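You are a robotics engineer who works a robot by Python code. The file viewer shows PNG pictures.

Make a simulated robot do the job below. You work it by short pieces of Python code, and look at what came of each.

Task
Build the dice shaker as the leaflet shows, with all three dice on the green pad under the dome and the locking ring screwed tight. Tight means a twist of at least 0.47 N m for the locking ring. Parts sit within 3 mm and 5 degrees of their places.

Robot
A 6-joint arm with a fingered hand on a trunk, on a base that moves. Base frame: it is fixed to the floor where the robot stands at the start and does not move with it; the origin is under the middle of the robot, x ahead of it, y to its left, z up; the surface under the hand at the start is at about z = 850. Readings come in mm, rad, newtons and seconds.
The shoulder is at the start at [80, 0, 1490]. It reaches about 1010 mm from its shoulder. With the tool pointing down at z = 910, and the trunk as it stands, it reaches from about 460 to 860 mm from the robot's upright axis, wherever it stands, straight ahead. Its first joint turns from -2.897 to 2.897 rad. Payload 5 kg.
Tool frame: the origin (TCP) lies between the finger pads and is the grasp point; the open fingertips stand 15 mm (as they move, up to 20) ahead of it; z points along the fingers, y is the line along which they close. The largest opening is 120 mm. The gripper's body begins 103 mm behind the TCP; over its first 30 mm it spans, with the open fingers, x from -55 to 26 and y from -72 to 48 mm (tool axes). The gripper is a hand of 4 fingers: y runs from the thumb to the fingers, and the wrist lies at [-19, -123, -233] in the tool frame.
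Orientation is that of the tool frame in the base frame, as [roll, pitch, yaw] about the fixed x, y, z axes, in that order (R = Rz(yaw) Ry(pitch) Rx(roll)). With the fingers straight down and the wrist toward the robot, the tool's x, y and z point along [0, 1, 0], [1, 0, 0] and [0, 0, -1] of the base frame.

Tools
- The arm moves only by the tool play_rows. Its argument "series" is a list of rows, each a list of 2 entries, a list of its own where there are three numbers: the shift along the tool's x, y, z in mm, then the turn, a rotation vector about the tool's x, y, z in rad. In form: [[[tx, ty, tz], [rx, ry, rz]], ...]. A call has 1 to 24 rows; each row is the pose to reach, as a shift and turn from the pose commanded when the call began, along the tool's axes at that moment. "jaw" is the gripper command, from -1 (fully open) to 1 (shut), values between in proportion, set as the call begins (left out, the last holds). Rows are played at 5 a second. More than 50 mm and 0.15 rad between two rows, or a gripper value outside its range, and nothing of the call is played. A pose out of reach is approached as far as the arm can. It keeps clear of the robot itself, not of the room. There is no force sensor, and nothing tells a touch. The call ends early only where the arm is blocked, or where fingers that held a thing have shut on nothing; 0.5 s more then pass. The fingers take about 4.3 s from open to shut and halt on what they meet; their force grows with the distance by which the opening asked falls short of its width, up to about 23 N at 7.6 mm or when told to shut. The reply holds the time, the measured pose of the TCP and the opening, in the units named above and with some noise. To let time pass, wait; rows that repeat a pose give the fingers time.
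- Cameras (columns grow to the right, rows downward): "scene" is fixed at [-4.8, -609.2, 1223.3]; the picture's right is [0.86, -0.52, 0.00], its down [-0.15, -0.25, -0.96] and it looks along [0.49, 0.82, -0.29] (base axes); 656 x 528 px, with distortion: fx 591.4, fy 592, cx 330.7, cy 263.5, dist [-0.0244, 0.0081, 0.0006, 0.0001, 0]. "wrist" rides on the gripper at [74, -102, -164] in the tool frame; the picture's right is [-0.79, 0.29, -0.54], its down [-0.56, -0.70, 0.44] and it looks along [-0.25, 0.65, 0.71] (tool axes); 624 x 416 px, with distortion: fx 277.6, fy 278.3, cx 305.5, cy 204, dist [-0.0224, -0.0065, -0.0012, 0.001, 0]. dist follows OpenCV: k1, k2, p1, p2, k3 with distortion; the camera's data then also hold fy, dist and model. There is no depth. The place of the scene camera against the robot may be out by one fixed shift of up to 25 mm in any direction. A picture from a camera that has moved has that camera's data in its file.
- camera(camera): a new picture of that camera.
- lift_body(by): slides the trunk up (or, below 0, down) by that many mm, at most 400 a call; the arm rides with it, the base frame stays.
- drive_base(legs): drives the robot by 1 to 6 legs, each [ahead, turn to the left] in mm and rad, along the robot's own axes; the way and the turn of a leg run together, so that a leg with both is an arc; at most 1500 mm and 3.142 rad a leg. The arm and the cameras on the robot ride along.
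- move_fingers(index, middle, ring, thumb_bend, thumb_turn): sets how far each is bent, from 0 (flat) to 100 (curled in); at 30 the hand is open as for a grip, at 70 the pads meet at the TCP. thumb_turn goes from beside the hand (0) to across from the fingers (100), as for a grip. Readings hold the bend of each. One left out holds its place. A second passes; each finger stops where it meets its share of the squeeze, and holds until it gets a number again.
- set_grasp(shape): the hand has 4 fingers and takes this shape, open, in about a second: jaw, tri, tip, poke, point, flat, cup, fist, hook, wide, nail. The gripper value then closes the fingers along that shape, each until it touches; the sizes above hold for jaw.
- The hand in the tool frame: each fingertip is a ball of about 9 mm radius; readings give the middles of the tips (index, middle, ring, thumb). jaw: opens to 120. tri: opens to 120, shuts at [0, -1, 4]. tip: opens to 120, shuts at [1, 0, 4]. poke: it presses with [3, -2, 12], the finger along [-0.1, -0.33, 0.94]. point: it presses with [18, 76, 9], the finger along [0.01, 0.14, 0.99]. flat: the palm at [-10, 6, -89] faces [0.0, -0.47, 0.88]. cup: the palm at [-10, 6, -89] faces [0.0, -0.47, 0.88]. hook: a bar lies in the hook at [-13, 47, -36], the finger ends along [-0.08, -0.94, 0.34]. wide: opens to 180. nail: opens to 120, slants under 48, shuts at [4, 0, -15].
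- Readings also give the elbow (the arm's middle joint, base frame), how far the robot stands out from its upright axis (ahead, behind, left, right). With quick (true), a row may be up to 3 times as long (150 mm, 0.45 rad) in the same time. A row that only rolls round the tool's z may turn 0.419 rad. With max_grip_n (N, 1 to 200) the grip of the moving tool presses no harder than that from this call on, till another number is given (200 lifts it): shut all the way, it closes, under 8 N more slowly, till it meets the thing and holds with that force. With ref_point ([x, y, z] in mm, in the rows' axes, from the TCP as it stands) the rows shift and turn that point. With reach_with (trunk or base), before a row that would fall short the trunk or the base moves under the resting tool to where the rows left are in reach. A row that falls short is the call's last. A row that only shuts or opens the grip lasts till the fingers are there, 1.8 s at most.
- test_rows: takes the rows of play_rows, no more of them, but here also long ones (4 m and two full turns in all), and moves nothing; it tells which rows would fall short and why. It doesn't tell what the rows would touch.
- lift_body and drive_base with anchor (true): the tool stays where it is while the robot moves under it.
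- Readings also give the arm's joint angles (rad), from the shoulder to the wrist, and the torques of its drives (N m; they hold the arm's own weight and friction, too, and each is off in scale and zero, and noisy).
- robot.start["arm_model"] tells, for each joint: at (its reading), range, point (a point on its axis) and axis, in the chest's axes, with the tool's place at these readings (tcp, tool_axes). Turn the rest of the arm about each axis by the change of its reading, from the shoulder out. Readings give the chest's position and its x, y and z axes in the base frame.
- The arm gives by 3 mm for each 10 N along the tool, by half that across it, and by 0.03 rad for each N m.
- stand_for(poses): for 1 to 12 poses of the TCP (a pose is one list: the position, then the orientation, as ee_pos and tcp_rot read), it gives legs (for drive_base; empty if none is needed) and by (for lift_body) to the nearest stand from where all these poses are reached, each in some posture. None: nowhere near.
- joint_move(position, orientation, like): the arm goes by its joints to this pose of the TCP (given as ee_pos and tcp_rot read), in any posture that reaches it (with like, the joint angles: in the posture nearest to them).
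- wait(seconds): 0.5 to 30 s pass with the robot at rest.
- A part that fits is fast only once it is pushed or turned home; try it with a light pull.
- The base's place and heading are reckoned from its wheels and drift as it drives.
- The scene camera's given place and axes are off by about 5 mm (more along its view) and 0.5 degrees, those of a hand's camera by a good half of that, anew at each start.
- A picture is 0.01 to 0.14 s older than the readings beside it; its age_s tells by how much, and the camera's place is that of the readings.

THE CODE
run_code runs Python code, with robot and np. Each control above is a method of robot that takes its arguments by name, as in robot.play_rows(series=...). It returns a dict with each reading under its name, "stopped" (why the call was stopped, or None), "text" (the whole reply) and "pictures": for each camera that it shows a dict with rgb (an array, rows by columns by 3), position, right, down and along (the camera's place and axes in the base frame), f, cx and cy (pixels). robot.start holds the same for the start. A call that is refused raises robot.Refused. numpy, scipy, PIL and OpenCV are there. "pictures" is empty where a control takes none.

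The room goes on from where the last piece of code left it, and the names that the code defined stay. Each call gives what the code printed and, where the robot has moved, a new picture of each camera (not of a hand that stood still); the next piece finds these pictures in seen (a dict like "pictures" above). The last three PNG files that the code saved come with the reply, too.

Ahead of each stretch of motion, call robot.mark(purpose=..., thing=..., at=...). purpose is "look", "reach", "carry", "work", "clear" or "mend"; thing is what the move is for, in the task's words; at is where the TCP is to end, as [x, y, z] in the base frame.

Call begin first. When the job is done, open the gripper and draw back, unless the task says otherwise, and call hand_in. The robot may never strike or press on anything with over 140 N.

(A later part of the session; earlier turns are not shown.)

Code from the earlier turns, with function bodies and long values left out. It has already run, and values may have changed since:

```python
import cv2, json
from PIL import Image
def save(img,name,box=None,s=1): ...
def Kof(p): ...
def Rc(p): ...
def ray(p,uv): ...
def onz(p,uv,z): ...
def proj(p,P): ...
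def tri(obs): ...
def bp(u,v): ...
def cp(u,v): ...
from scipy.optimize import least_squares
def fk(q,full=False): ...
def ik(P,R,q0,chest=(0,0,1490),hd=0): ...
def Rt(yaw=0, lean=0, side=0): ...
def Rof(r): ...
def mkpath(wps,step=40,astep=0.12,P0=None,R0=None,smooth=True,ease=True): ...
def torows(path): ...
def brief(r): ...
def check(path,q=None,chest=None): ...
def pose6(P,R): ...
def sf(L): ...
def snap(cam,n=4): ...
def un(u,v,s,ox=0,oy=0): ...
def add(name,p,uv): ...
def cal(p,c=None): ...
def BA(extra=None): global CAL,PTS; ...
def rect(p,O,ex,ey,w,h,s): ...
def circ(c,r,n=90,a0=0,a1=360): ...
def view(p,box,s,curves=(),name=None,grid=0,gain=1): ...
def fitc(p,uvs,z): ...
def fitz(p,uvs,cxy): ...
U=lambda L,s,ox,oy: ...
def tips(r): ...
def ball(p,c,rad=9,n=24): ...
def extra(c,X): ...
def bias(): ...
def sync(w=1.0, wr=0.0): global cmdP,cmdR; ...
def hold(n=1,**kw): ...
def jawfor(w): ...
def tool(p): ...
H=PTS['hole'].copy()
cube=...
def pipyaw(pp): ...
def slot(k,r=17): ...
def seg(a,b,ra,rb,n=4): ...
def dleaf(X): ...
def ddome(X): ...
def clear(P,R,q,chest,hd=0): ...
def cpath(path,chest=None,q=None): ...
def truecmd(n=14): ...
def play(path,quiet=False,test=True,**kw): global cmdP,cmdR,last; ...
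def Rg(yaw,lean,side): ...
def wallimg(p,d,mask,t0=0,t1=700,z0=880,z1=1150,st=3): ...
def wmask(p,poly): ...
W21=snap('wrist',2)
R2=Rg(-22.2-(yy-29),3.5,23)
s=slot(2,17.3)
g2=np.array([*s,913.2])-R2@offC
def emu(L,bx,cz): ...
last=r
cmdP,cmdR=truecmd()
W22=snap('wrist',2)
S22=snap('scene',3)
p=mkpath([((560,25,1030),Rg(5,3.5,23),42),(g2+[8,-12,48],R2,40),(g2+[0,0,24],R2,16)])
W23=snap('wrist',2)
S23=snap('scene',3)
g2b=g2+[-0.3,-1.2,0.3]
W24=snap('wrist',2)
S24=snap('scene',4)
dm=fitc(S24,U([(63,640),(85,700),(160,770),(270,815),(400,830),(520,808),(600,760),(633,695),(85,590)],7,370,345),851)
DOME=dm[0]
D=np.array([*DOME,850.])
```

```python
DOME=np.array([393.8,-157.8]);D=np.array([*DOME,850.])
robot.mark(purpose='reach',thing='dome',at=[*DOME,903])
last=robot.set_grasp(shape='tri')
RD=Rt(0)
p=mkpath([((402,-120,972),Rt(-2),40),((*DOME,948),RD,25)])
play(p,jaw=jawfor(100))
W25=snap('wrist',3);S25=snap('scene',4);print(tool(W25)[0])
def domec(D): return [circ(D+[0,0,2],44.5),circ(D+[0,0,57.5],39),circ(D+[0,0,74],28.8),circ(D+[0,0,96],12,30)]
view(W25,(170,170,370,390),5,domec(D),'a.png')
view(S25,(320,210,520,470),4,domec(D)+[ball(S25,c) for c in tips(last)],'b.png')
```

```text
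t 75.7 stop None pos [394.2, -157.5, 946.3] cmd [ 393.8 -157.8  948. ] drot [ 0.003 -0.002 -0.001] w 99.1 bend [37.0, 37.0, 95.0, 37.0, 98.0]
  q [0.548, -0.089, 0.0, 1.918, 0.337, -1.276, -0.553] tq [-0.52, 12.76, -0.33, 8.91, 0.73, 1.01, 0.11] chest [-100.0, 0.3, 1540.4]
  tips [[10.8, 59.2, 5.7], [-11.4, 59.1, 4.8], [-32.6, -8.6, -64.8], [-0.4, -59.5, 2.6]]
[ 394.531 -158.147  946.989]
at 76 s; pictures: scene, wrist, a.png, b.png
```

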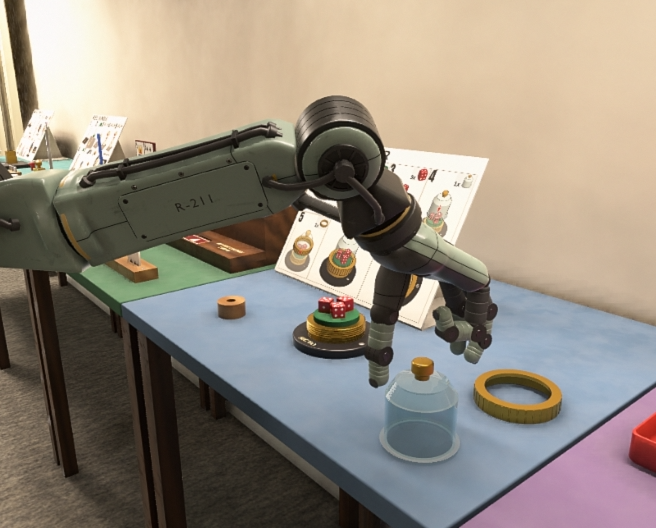

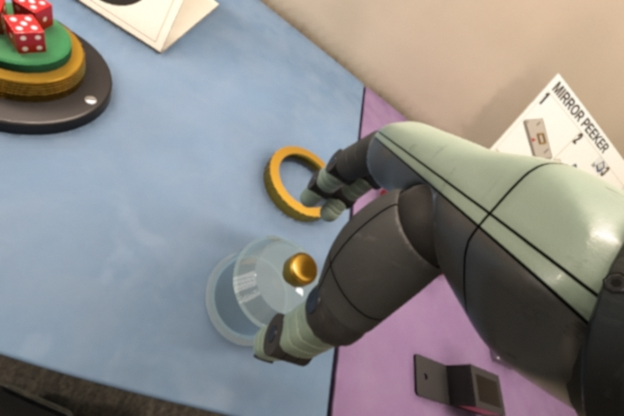

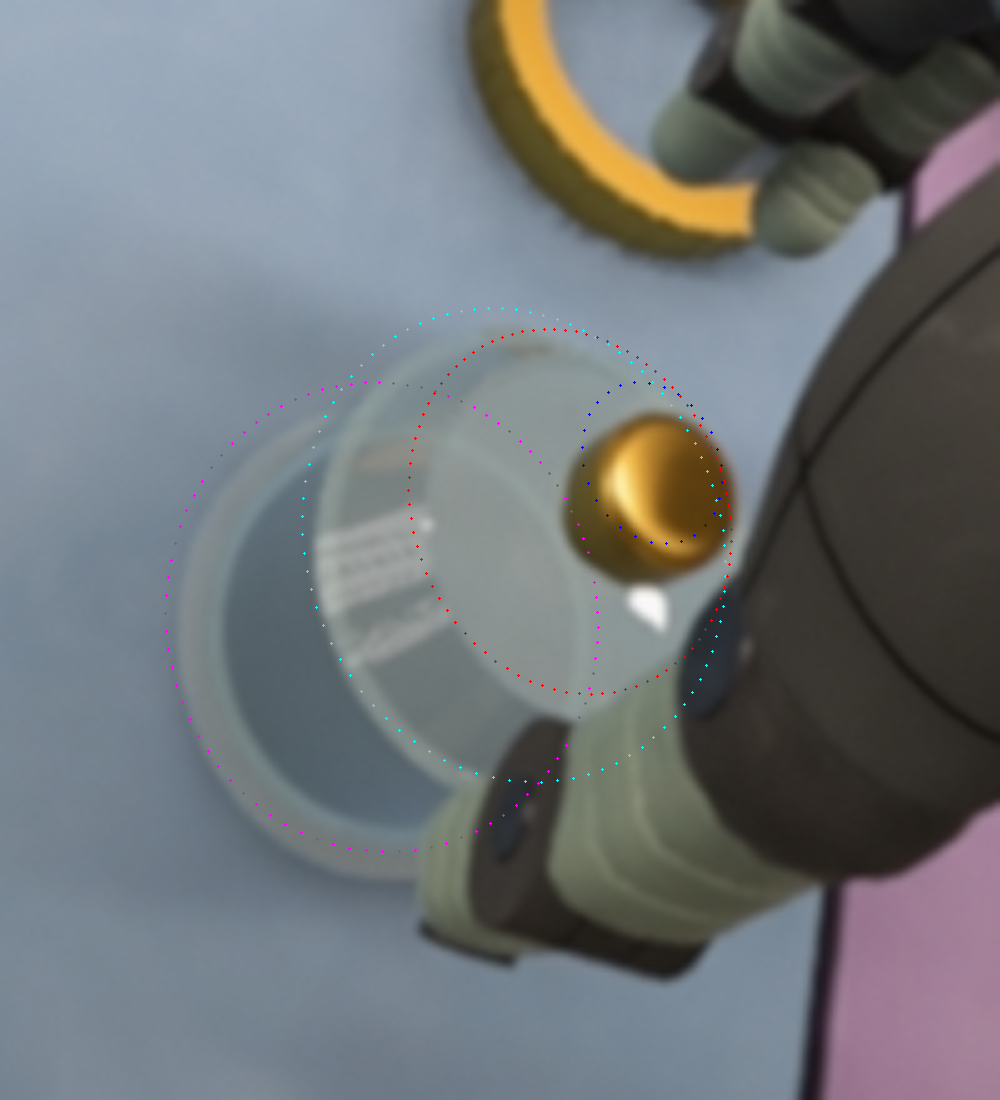

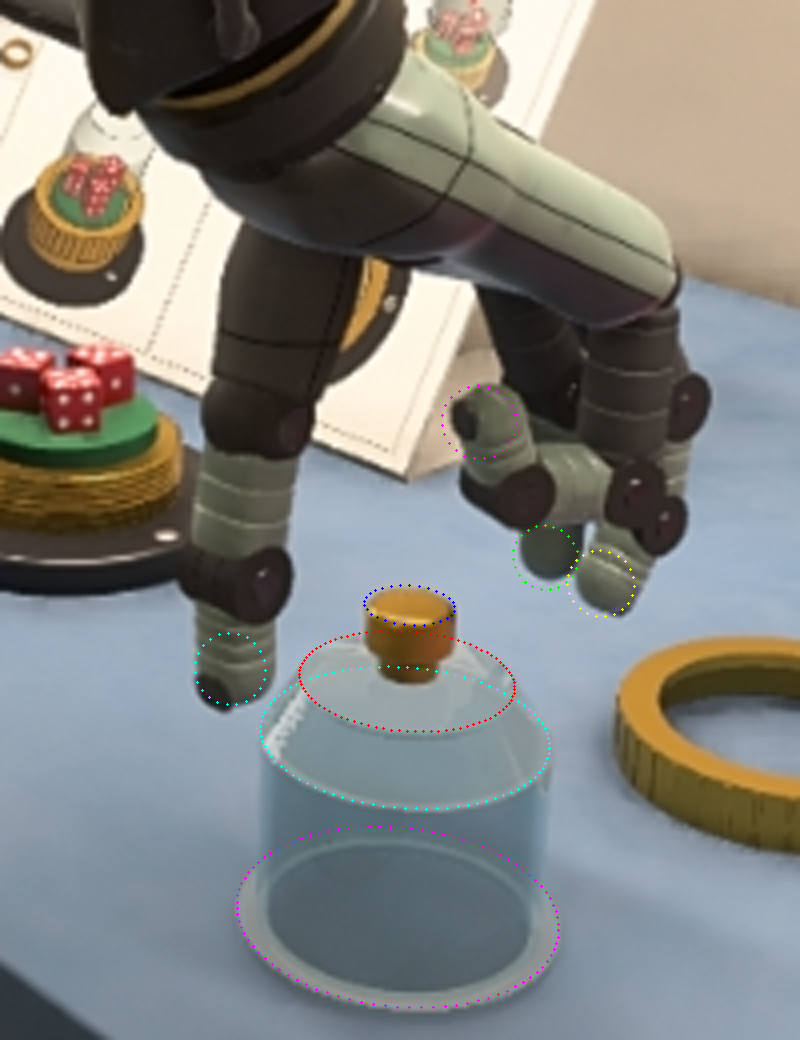

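```python
print('flange',fitc(W25,U([(320,418),(250,462),(195,545),(178,630),(195,740),(260,835),(340,875),(410,880)],5,170,170),852))
print('inner',fitc(W25,U([(320,450),(260,500),(228,570),(222,640),(245,735),(300,800),(370,828),(420,826)],5,170,170),852))
print('shoulder',fitc(W25,U([(600,352),(500,328),(420,355),(350,430),(318,520),(325,620),(370,715),(440,780)],5,170,170),907.5))
print('knob',fitc(W25,U([(655,412),(700,428),(730,470),(738,510),(722,555)],5,170,170),944))
Image.fromarray(np.hstack([view(W25,(60,0,240,130),5,[[PTS['BR'],PTS['flap'],PTS['scrR']]]),view(W25,(250,120,340,250),5,[circ((551.5,-156.5,868),53),circ((551.5,-156.5,868),40.6)])])).save('a.png')
```

```text
flange (array([ 390.1, -162.1]), np.float64(44.52), np.float64(0.3))
inner (array([ 391.6, -161.7]), np.float64(37.39), np.float64(0.43))
shoulder (array([ 391.3, -162.5]), np.float64(39.6), np.float64(0.24))
knob (array([ 392.2, -162.8]), np.float64(12.09), np.float64(0.05))
at 76 s; pictures: a.png
```

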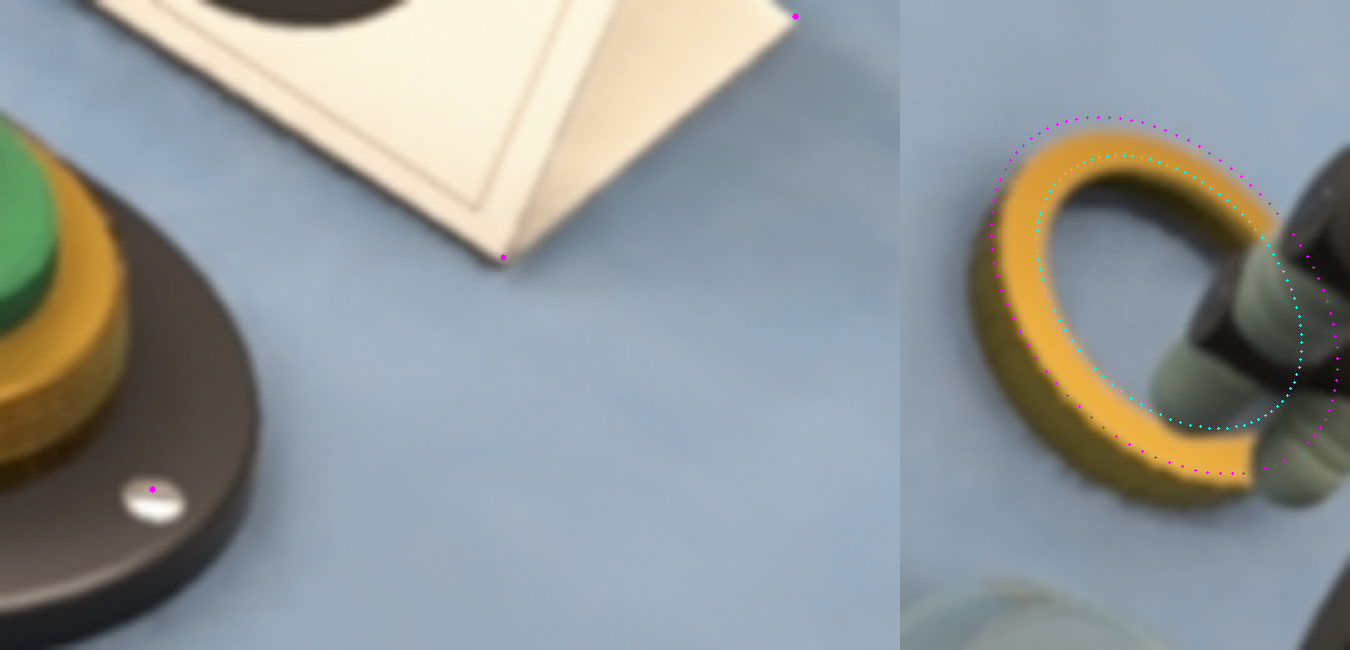

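```python
DW=np.array([391.2,-162.2])
play(mkpath([((*DW,925),RD),((*DW,903),RD)],step=14),jaw=jawfor(94))
hold(1,jaw=1,max_grip_n=12)
W26=snap('wrist',3);S26=snap('scene',4);print(tool(W26)[0])
view(W26,(190,150,390,370),5,domec(np.array([*DW,850])),'a.png')
view(S26,(340,290,520,480),6,domec(D),'b.png')
```

```text
t 77.1 stop None pos [391.8, -161.4, 901.1] cmd [ 391.2 -162.2  903. ] drot [ 0.001 -0.    -0.003] w 94.4 bend [39.0, 39.0, 95.0, 38.0, 98.0]
  q [0.56, -0.099, 0.0, 1.798, 0.358, -1.155, -0.613] tq [-0.52, 12.36, -0.67, 8.97, 0.63, 1.02, 0.09] chest [-100.1, 0.6, 1540.4]
  tips [[10.7, 55.4, 4.6], [-11.4, 55.5, 5.3], [-32.6, -8.6, -64.8], [-0.1, -56.7, 4.1]]
t 78.8 stop None pos [391.7, -161.4, 901.3] cmd [ 391.2 -162.2  903. ] drot [ 0.001 -0.    -0.003] w 72.6 bend [48.0, 47.0, 98.0, 44.0, 99.0]
  q [0.56, -0.099, 0.0, 1.798, 0.356, -1.157, -0.613] tq [-0.22, 13.73, -0.37, 8.64, 0.7, 0.93, 0.13] chest [-100.1, 0.6, 1540.4]
  tips [[10.8, 42.8, 3.5], [-11.8, 43.5, 5.0], [-32.5, -7.3, -70.5], [0.4, -47.9, 3.9]]
[ 391.602 -160.669  901.822]
at 79 s; pictures: scene, wrist, a.png, b.png
```

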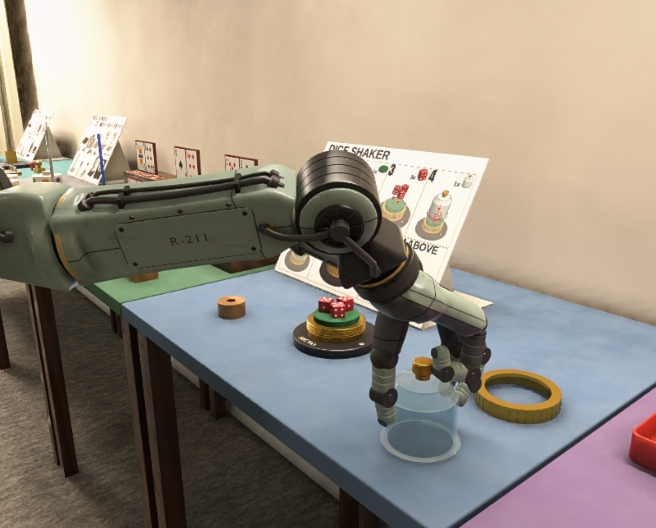

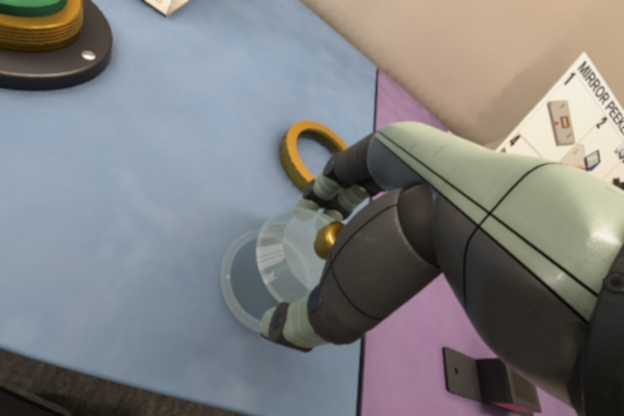

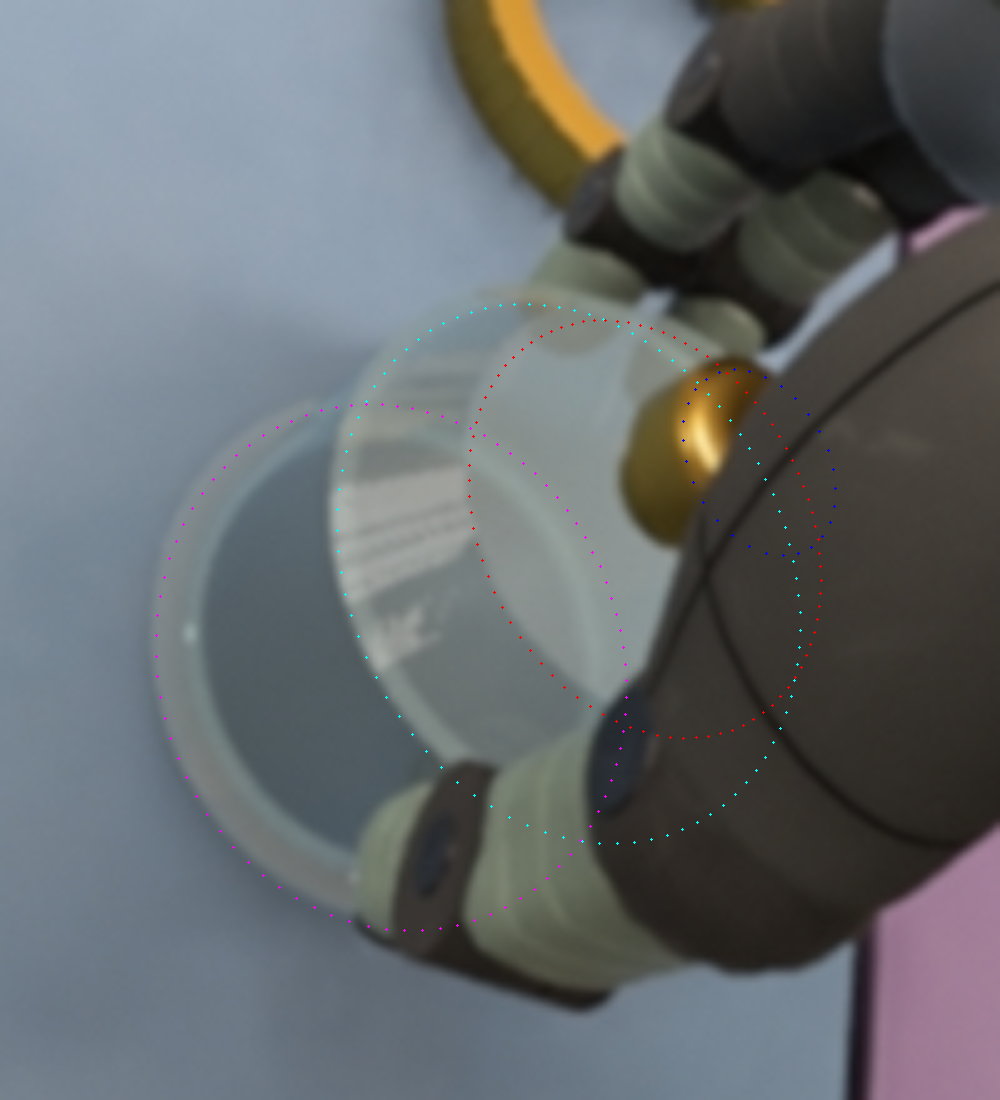

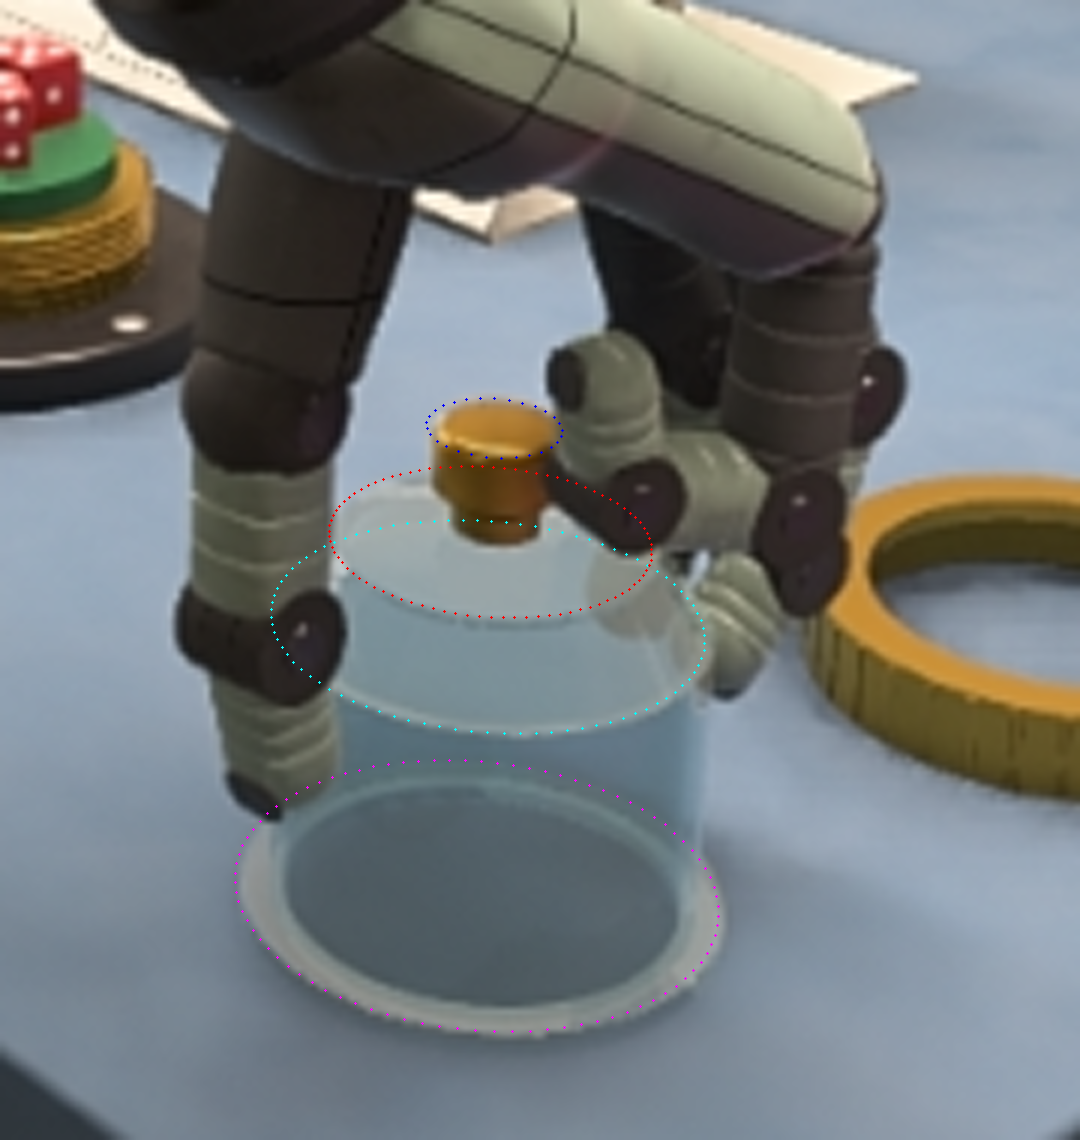

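```python
Hc=H[:2]+[-0.5,-1.0]
robot.mark(purpose='carry',thing='dome',at=[*Hc,938])
p=mkpath([((*DW,922),RD,12),((DW[0]+10,DW[1]+40,965),RD,30),((Hc[0]-18,Hc[1]-80,988),RD,42),((Hc[0]-2,Hc[1]-10,986),RD,28),((*Hc,972),RD,12)])
play(p)
W27=snap('wrist',4);S27=snap('scene',6);print(tool(W27)[0])
D1=np.array([*H[:2],920.])
view(W27,(180,170,380,390),5,domec(D1)[:1]+[circ(H+[0,0,9],35)],'a.png')
view(S27,(285,225,390,350),9,domec(D1),'b.png')
Image.fromarray(np.hstack([view(W26,(210,190,350,350),5),view(W27,(210,190,350,350),5)])).save('c.png')
```

```text
t 81.8 stop None pos [461.1, 121.5, 970.7] cmd [460.437 121.831 972.   ] drot [ 0.     0.002 -0.005] w 71.0 bend [48.0, 48.0, 100.0, 45.0, 99.0]
  q [-0.281, -0.002, 0.0, 1.897, -0.176, -1.274, 0.281] tq [0.56, 16.39, -0.3, 9.33, -0.31, 1.31, 0.07] chest [-100.0, 0.5, 1540.4]
  tips [[10.8, 42.8, 3.5], [-11.8, 43.5, 5.0], [-33.1, -5.3, -78.3], [0.4, -47.9, 3.9]]
[462.41  122.055 969.014]
at 82 s; pictures: scene, wrist, a.png, b.png, c.png
```

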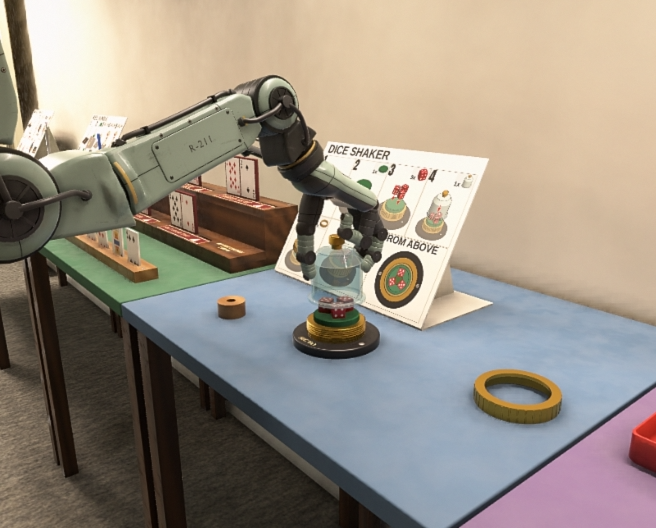

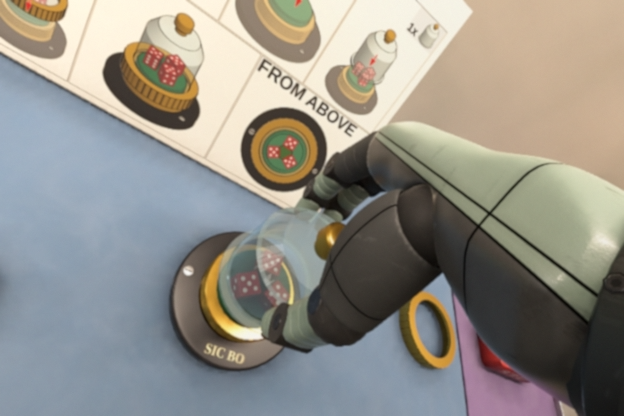

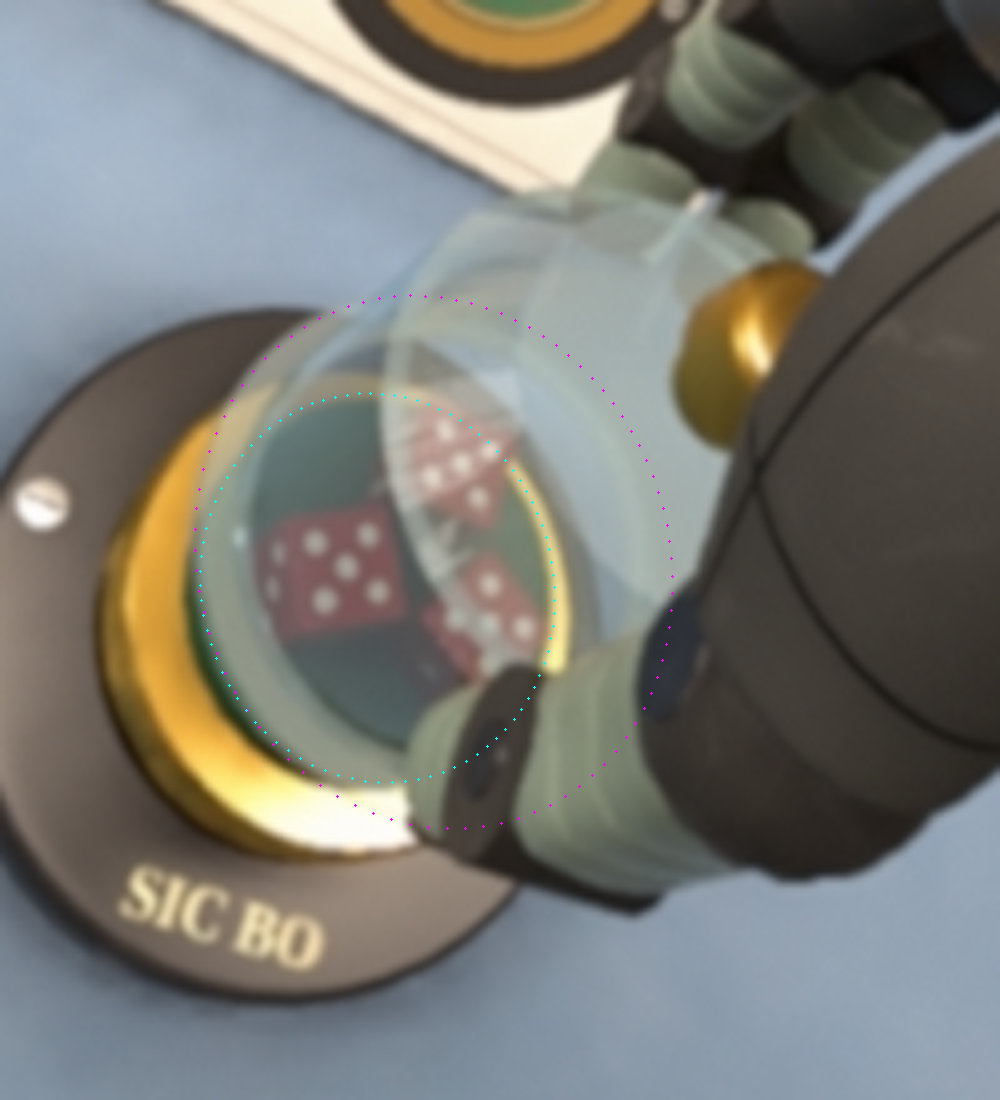

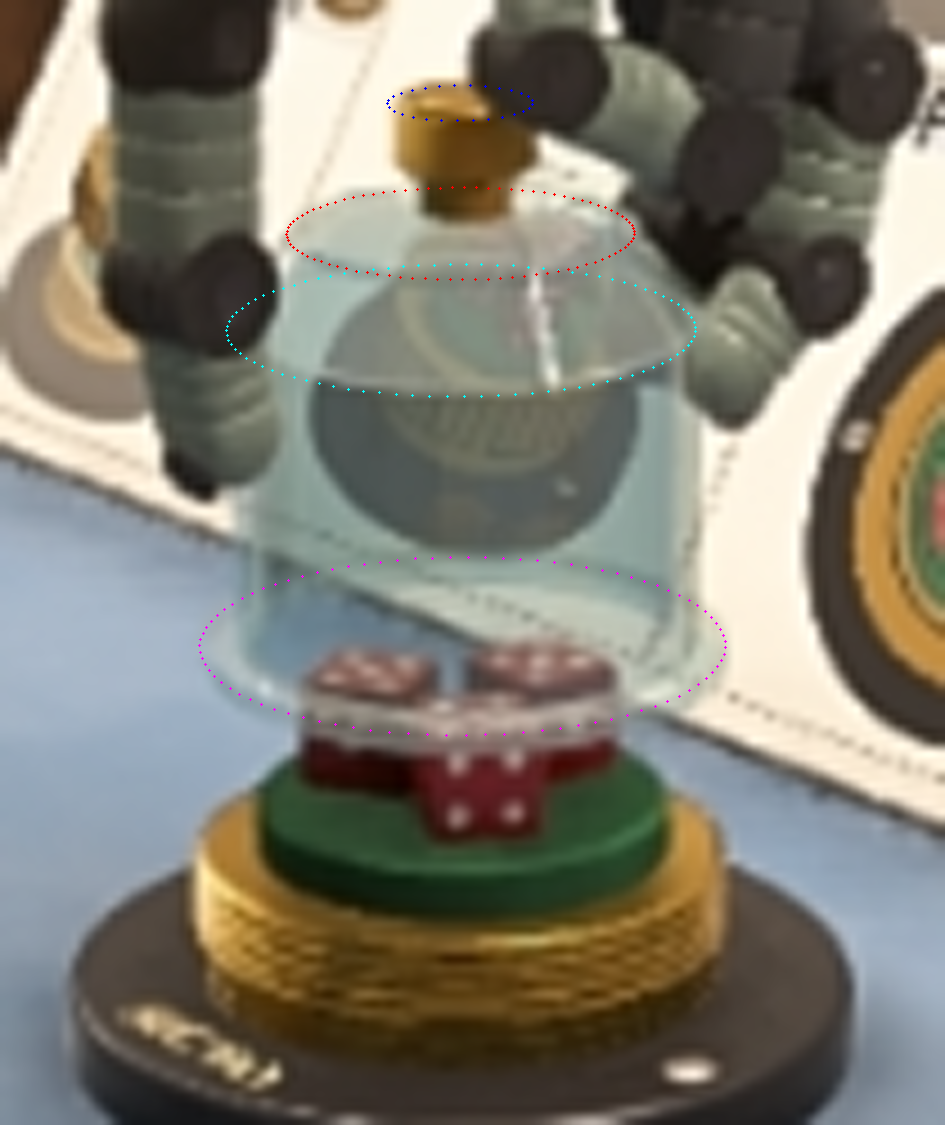

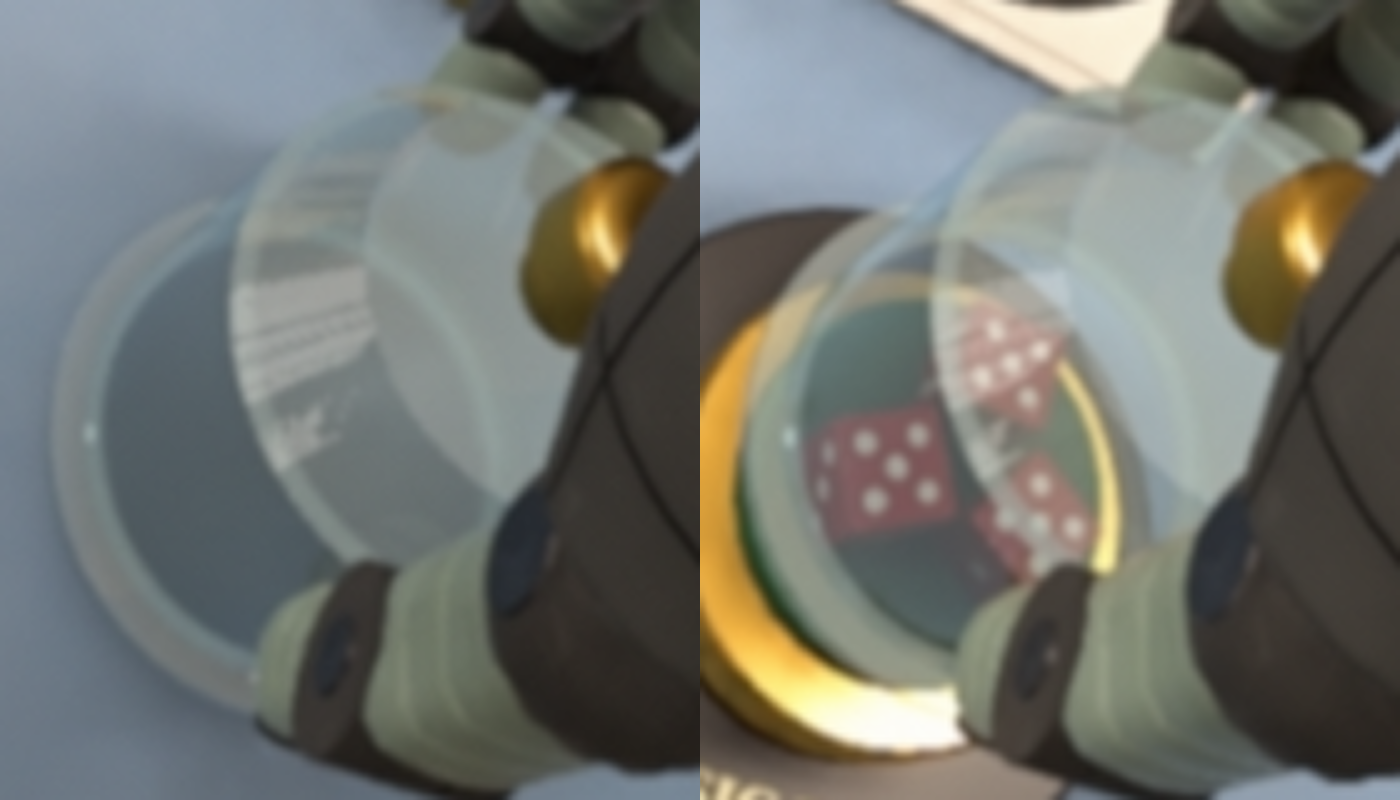

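```python
flW=U([(320,398),(250,428),(190,498),(157,580),(153,660),(178,765),(240,855),(300,900),(350,918)],5,190,150)
fc=fitc(W26,flW,852);Pt,Rtt=tool(W26);offD=Rtt.T@(np.array([*fc[0],850])-Pt);print(fc,offD)
padW=U([(203,540),(230,460),(290,410),(360,395),(430,408),(505,470),(548,560),(552,620),(540,670)],5,180,170)
Pt,Rtt=tool(W27);print('dome',Pt+Rtt@offD)
for z in (893.5,895): print('pad',z,fitc(W27,padW,z))
play(mkpath([((Hc[0]-0.3,Hc[1]+0.4,952.5),RD)],step=7))
W28=snap('wrist',4);S28=snap('scene',6);Pt,Rtt=tool(W28);D1=Pt+Rtt@offD;print(Pt,D1)
view(W28,(190,200,350,360),7,domec(D1)[:1]+[circ(H+[0,0,9],35)],'a.png')
view(S28,(295,285,380,350),14,domec(np.array([*H[:2],899]))[:1],'b.png')
```

```text
(array([ 392.6, -162. ]), np.float64(45.74), np.float64(0.19)) [-1.462  1.09  51.816]
dome [463.358 120.59  917.195]
pad 893.5 (array([460.8, 122.9]), np.float64(35.39), np.float64(0.44))
pad 895 (array([460.2, 123.3]), np.float64(35.17), np.float64(0.43))
t 83.0 stop None pos [459.8, 122.2, 952.0] cmd [460.137 122.231 952.5  ] drot [ 0.002  0.002 -0.005] w 71.0 bend [48.0, 48.0, 100.0, 45.0, 99.0]
  q [-0.283, -0.012, 0.0, 1.854, -0.18, -1.222, 0.291] tq [-0.2, 15.98, -0.14, 9.51, -0.4, 1.33, 0.11] chest [-100.0, 0.8, 1540.4]
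  tips [[10.8, 42.8, 3.5], [-11.8, 43.5, 5.0], [-33.1, -5.3, -78.3], [0.4, -47.9, 3.9]]
[459.618 121.645 952.618] [460.533 120.201 900.798]
at 83 s; pictures: scene, wrist, a.png, b.png
```

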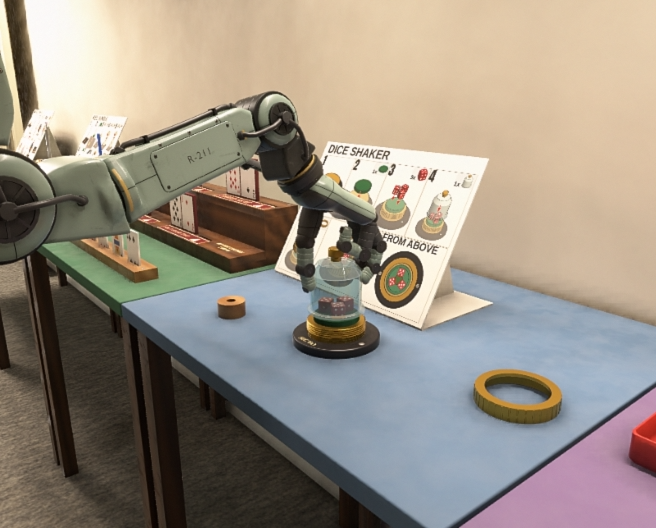

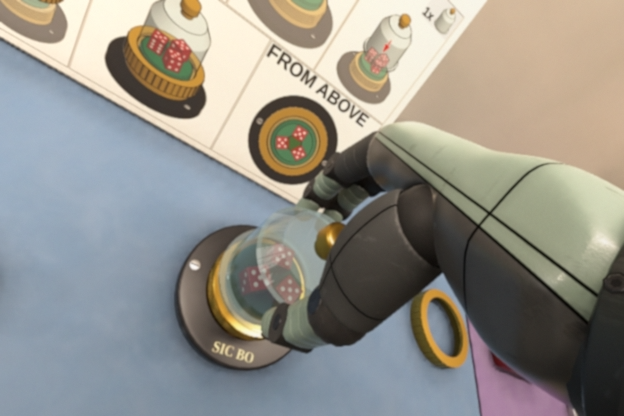

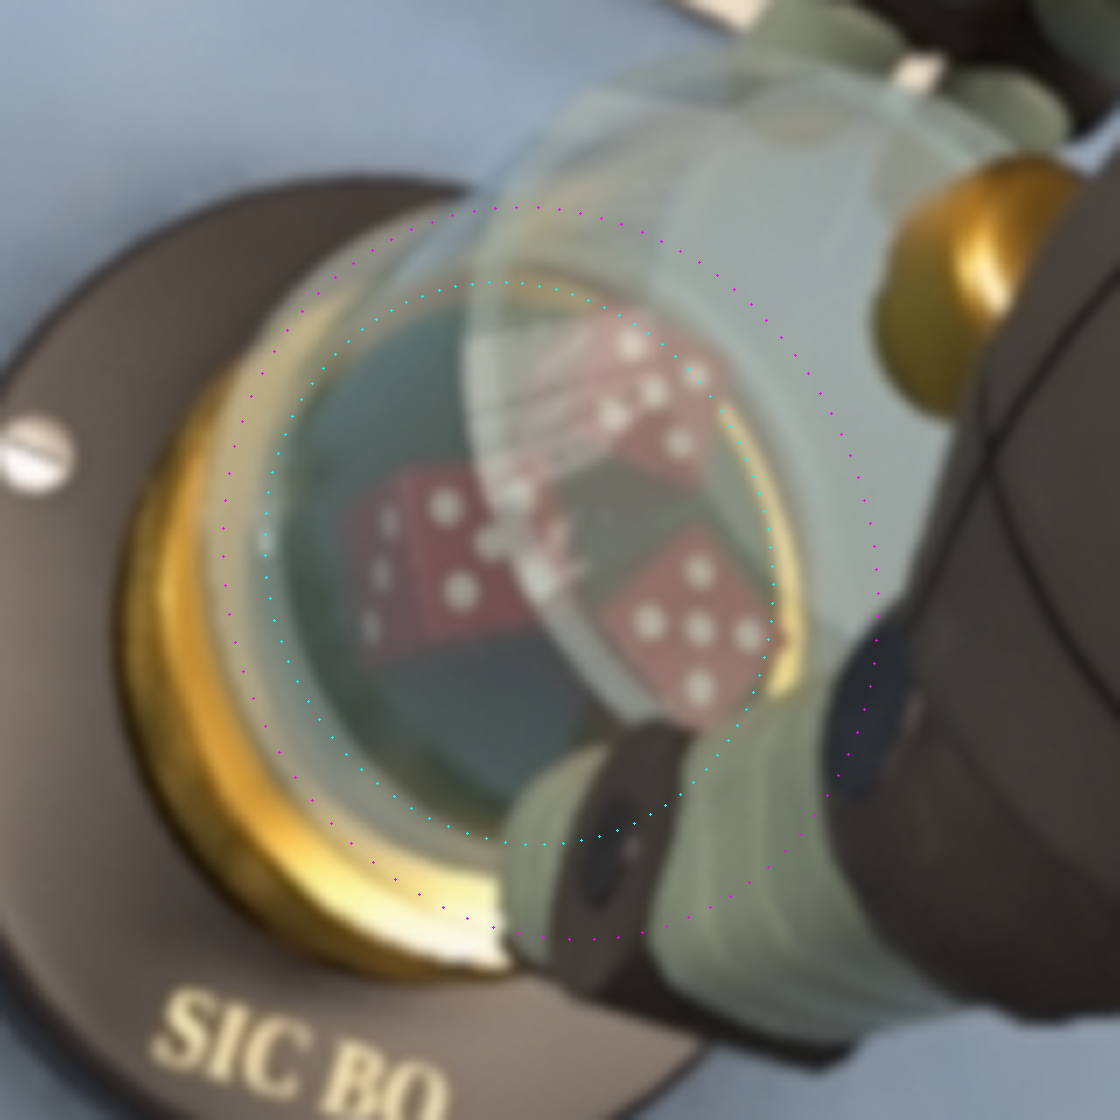

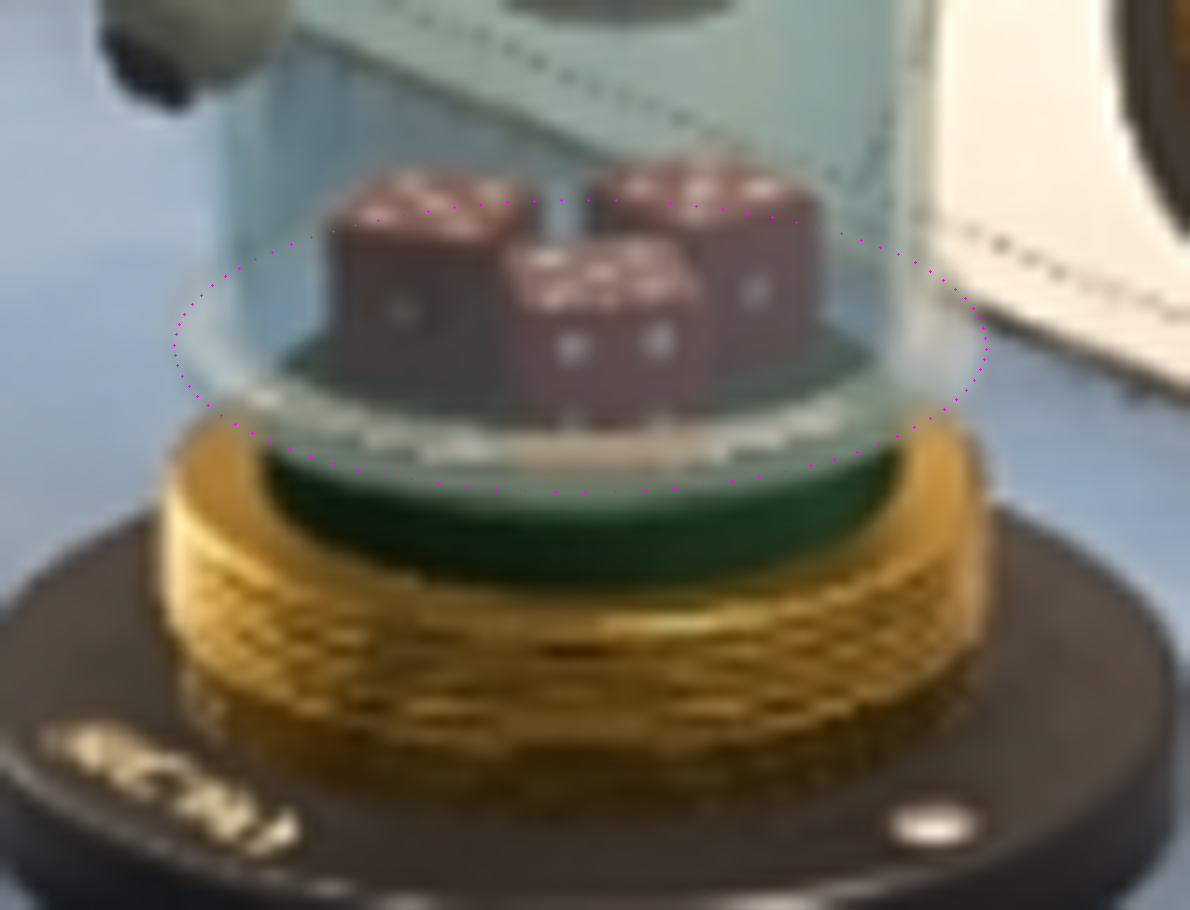

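```python
def fitr(p,uvs,z,r):
    P=np.array([onz(cal(p),uv,z) for uv in uvs])[:,:2]
    s=least_squares(lambda c:np.linalg.norm(P-c,axis=1)-r,fitc(p,uvs,z)[0]);return s.x.round(2),s.fun.std().round(2)
fl=U([(430,205),(330,258),(250,350),(208,460),(203,570),(228,690),(290,805),(370,890),(470,935)],7,190,200)
print('flange',fitc(W28,fl,902),fitr(W28,fl,902,45.3))
inn=U([(300,430),(280,540),(300,660),(360,765),(440,825),(480,840),(810,600),(790,480),(740,380)],7,190,200)
print('inner',fitc(W28,inn,902))
pl=U([(470,188),(370,175),(250,192),(130,250),(30,350),(60,920),(200,1040),(350,1105),(520,1112),(690,1055)],7,190,200)
print('plate',fitc(W28,pl,862))
pd=U([(330,395),(400,320),(480,295),(560,305),(715,415),(760,500),(783,600),(772,690)],7,190,200)
print('pad',fitc(W28,pd,895),fitr(W28,pd,895,35.2))
print('screw',onz(cal(W28),un(35,455,7,190,200),863.4),2*H[:2]-PTS['scrR'][:2])
a=rect(W28,[*H[:2],902],[0,-1,0],[1,0,0],110,110,7);b=rect(W28,[*H[:2],895],[0,-1,0],[1,0,0],110,110,7)
for im,rs in ((a,(45.3,37)),(b,(35.2,))):
    for r_ in rs:
        for t in np.radians(np.arange(0,360,6)): cv2.circle(im,(int(385+7*r_*np.cos(t)),int(385+7*r_*np.sin(t))),1,(255,0,255),-1)
Image.fromarray(np.hstack([a,b])).save('a.png')
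```

```text
flange (array([460.6, 120.7]), np.float64(46.28), np.float64(0.18)) (array([460.01, 121.77]), np.float64(0.34))
inner (array([459.7, 121.8]), np.float64(36.01), np.float64(0.26))
plate (array([463.7, 119.5]), np.float64(64.83), np.float64(1.69))
pad (array([459.2, 120.9]), np.float64(35.28), np.float64(0.57)) (array([459.26, 120.92]), np.float64(0.57))
screw [451.118 178.902 863.4  ] [452.903 180.955]
at 83 s; pictures: a.png
```

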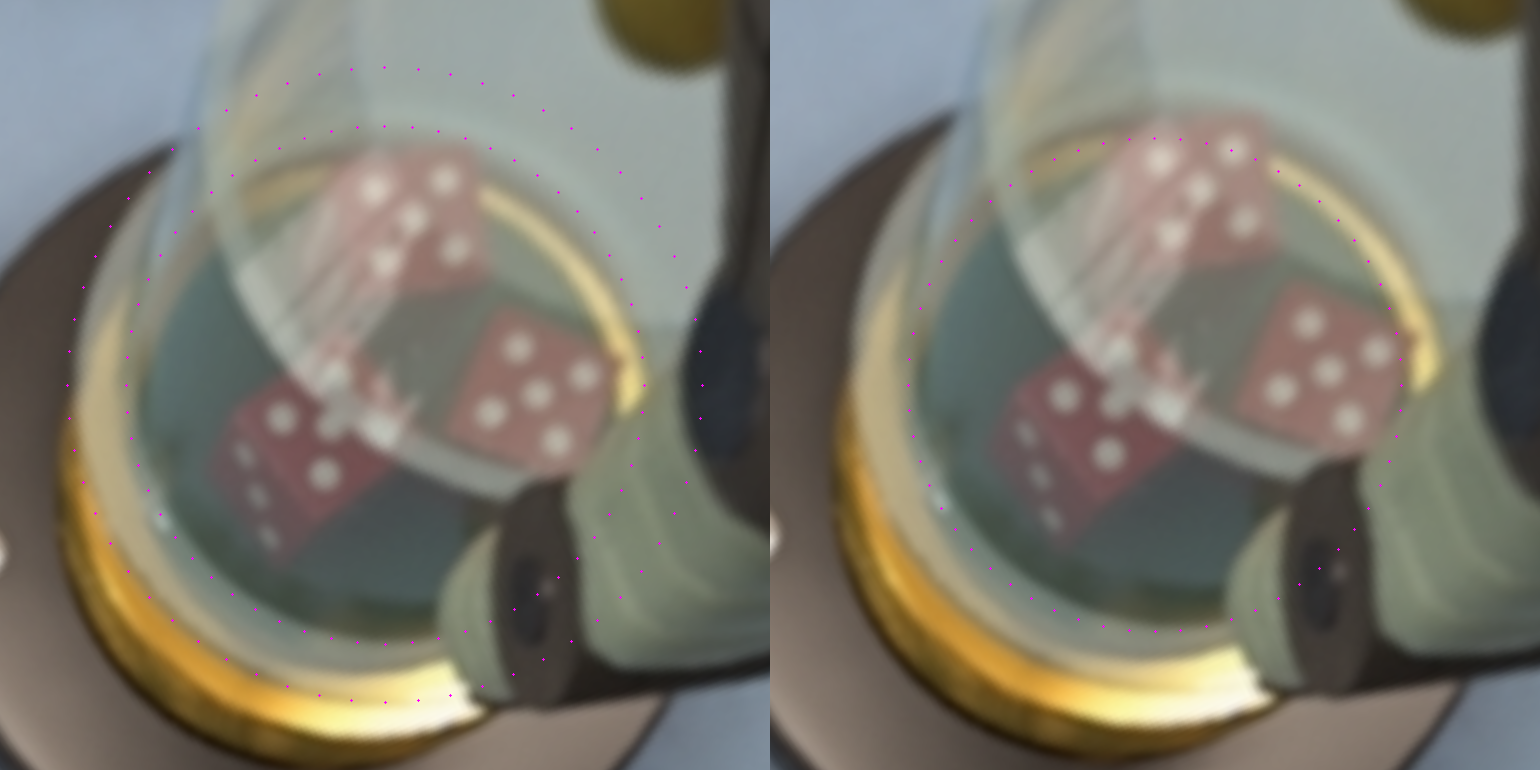

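```python
xy=cmdP[:2]+[-0.6,-0.5]
play(mkpath([((*xy,949.5),RD),((*xy,938.3),RD)],step=3.5))
W29=snap('wrist',3);S29=snap('scene',6);Pt,Rtt=tool(W29);D1=Pt+Rtt@offD;print(Pt,D1)
Image.fromarray(np.hstack([view(W28,(210,190,350,350),5),view(W29,(210,190,350,350),5)])).save('a.png')
view(S29,(285,245,390,360),10,domec(H),'b.png')
```

```text
t 84.5 stop None pos [459.7, 120.8, 937.1] cmd [459.537 121.731 938.3  ] drot [ 0.002  0.002 -0.005] w 71.0 bend [48.0, 48.0, 100.0, 45.0, 99.0]
  q [-0.281, -0.017, 0.0, 1.817, -0.182, -1.18, 0.298] tq [0.16, 15.87, -0.51, 9.46, -0.38, 1.28, 0.13] chest [-100.0, 0.8, 1540.4]
  tips [[10.8, 42.8, 3.5], [-11.8, 43.5, 5.0], [-33.1, -5.3, -78.3], [0.4, -47.9, 3.9]]
[460.869 122.364 936.619] [461.876 120.977 884.799]
at 85 s; pictures: scene, wrist, a.png, b.png
```

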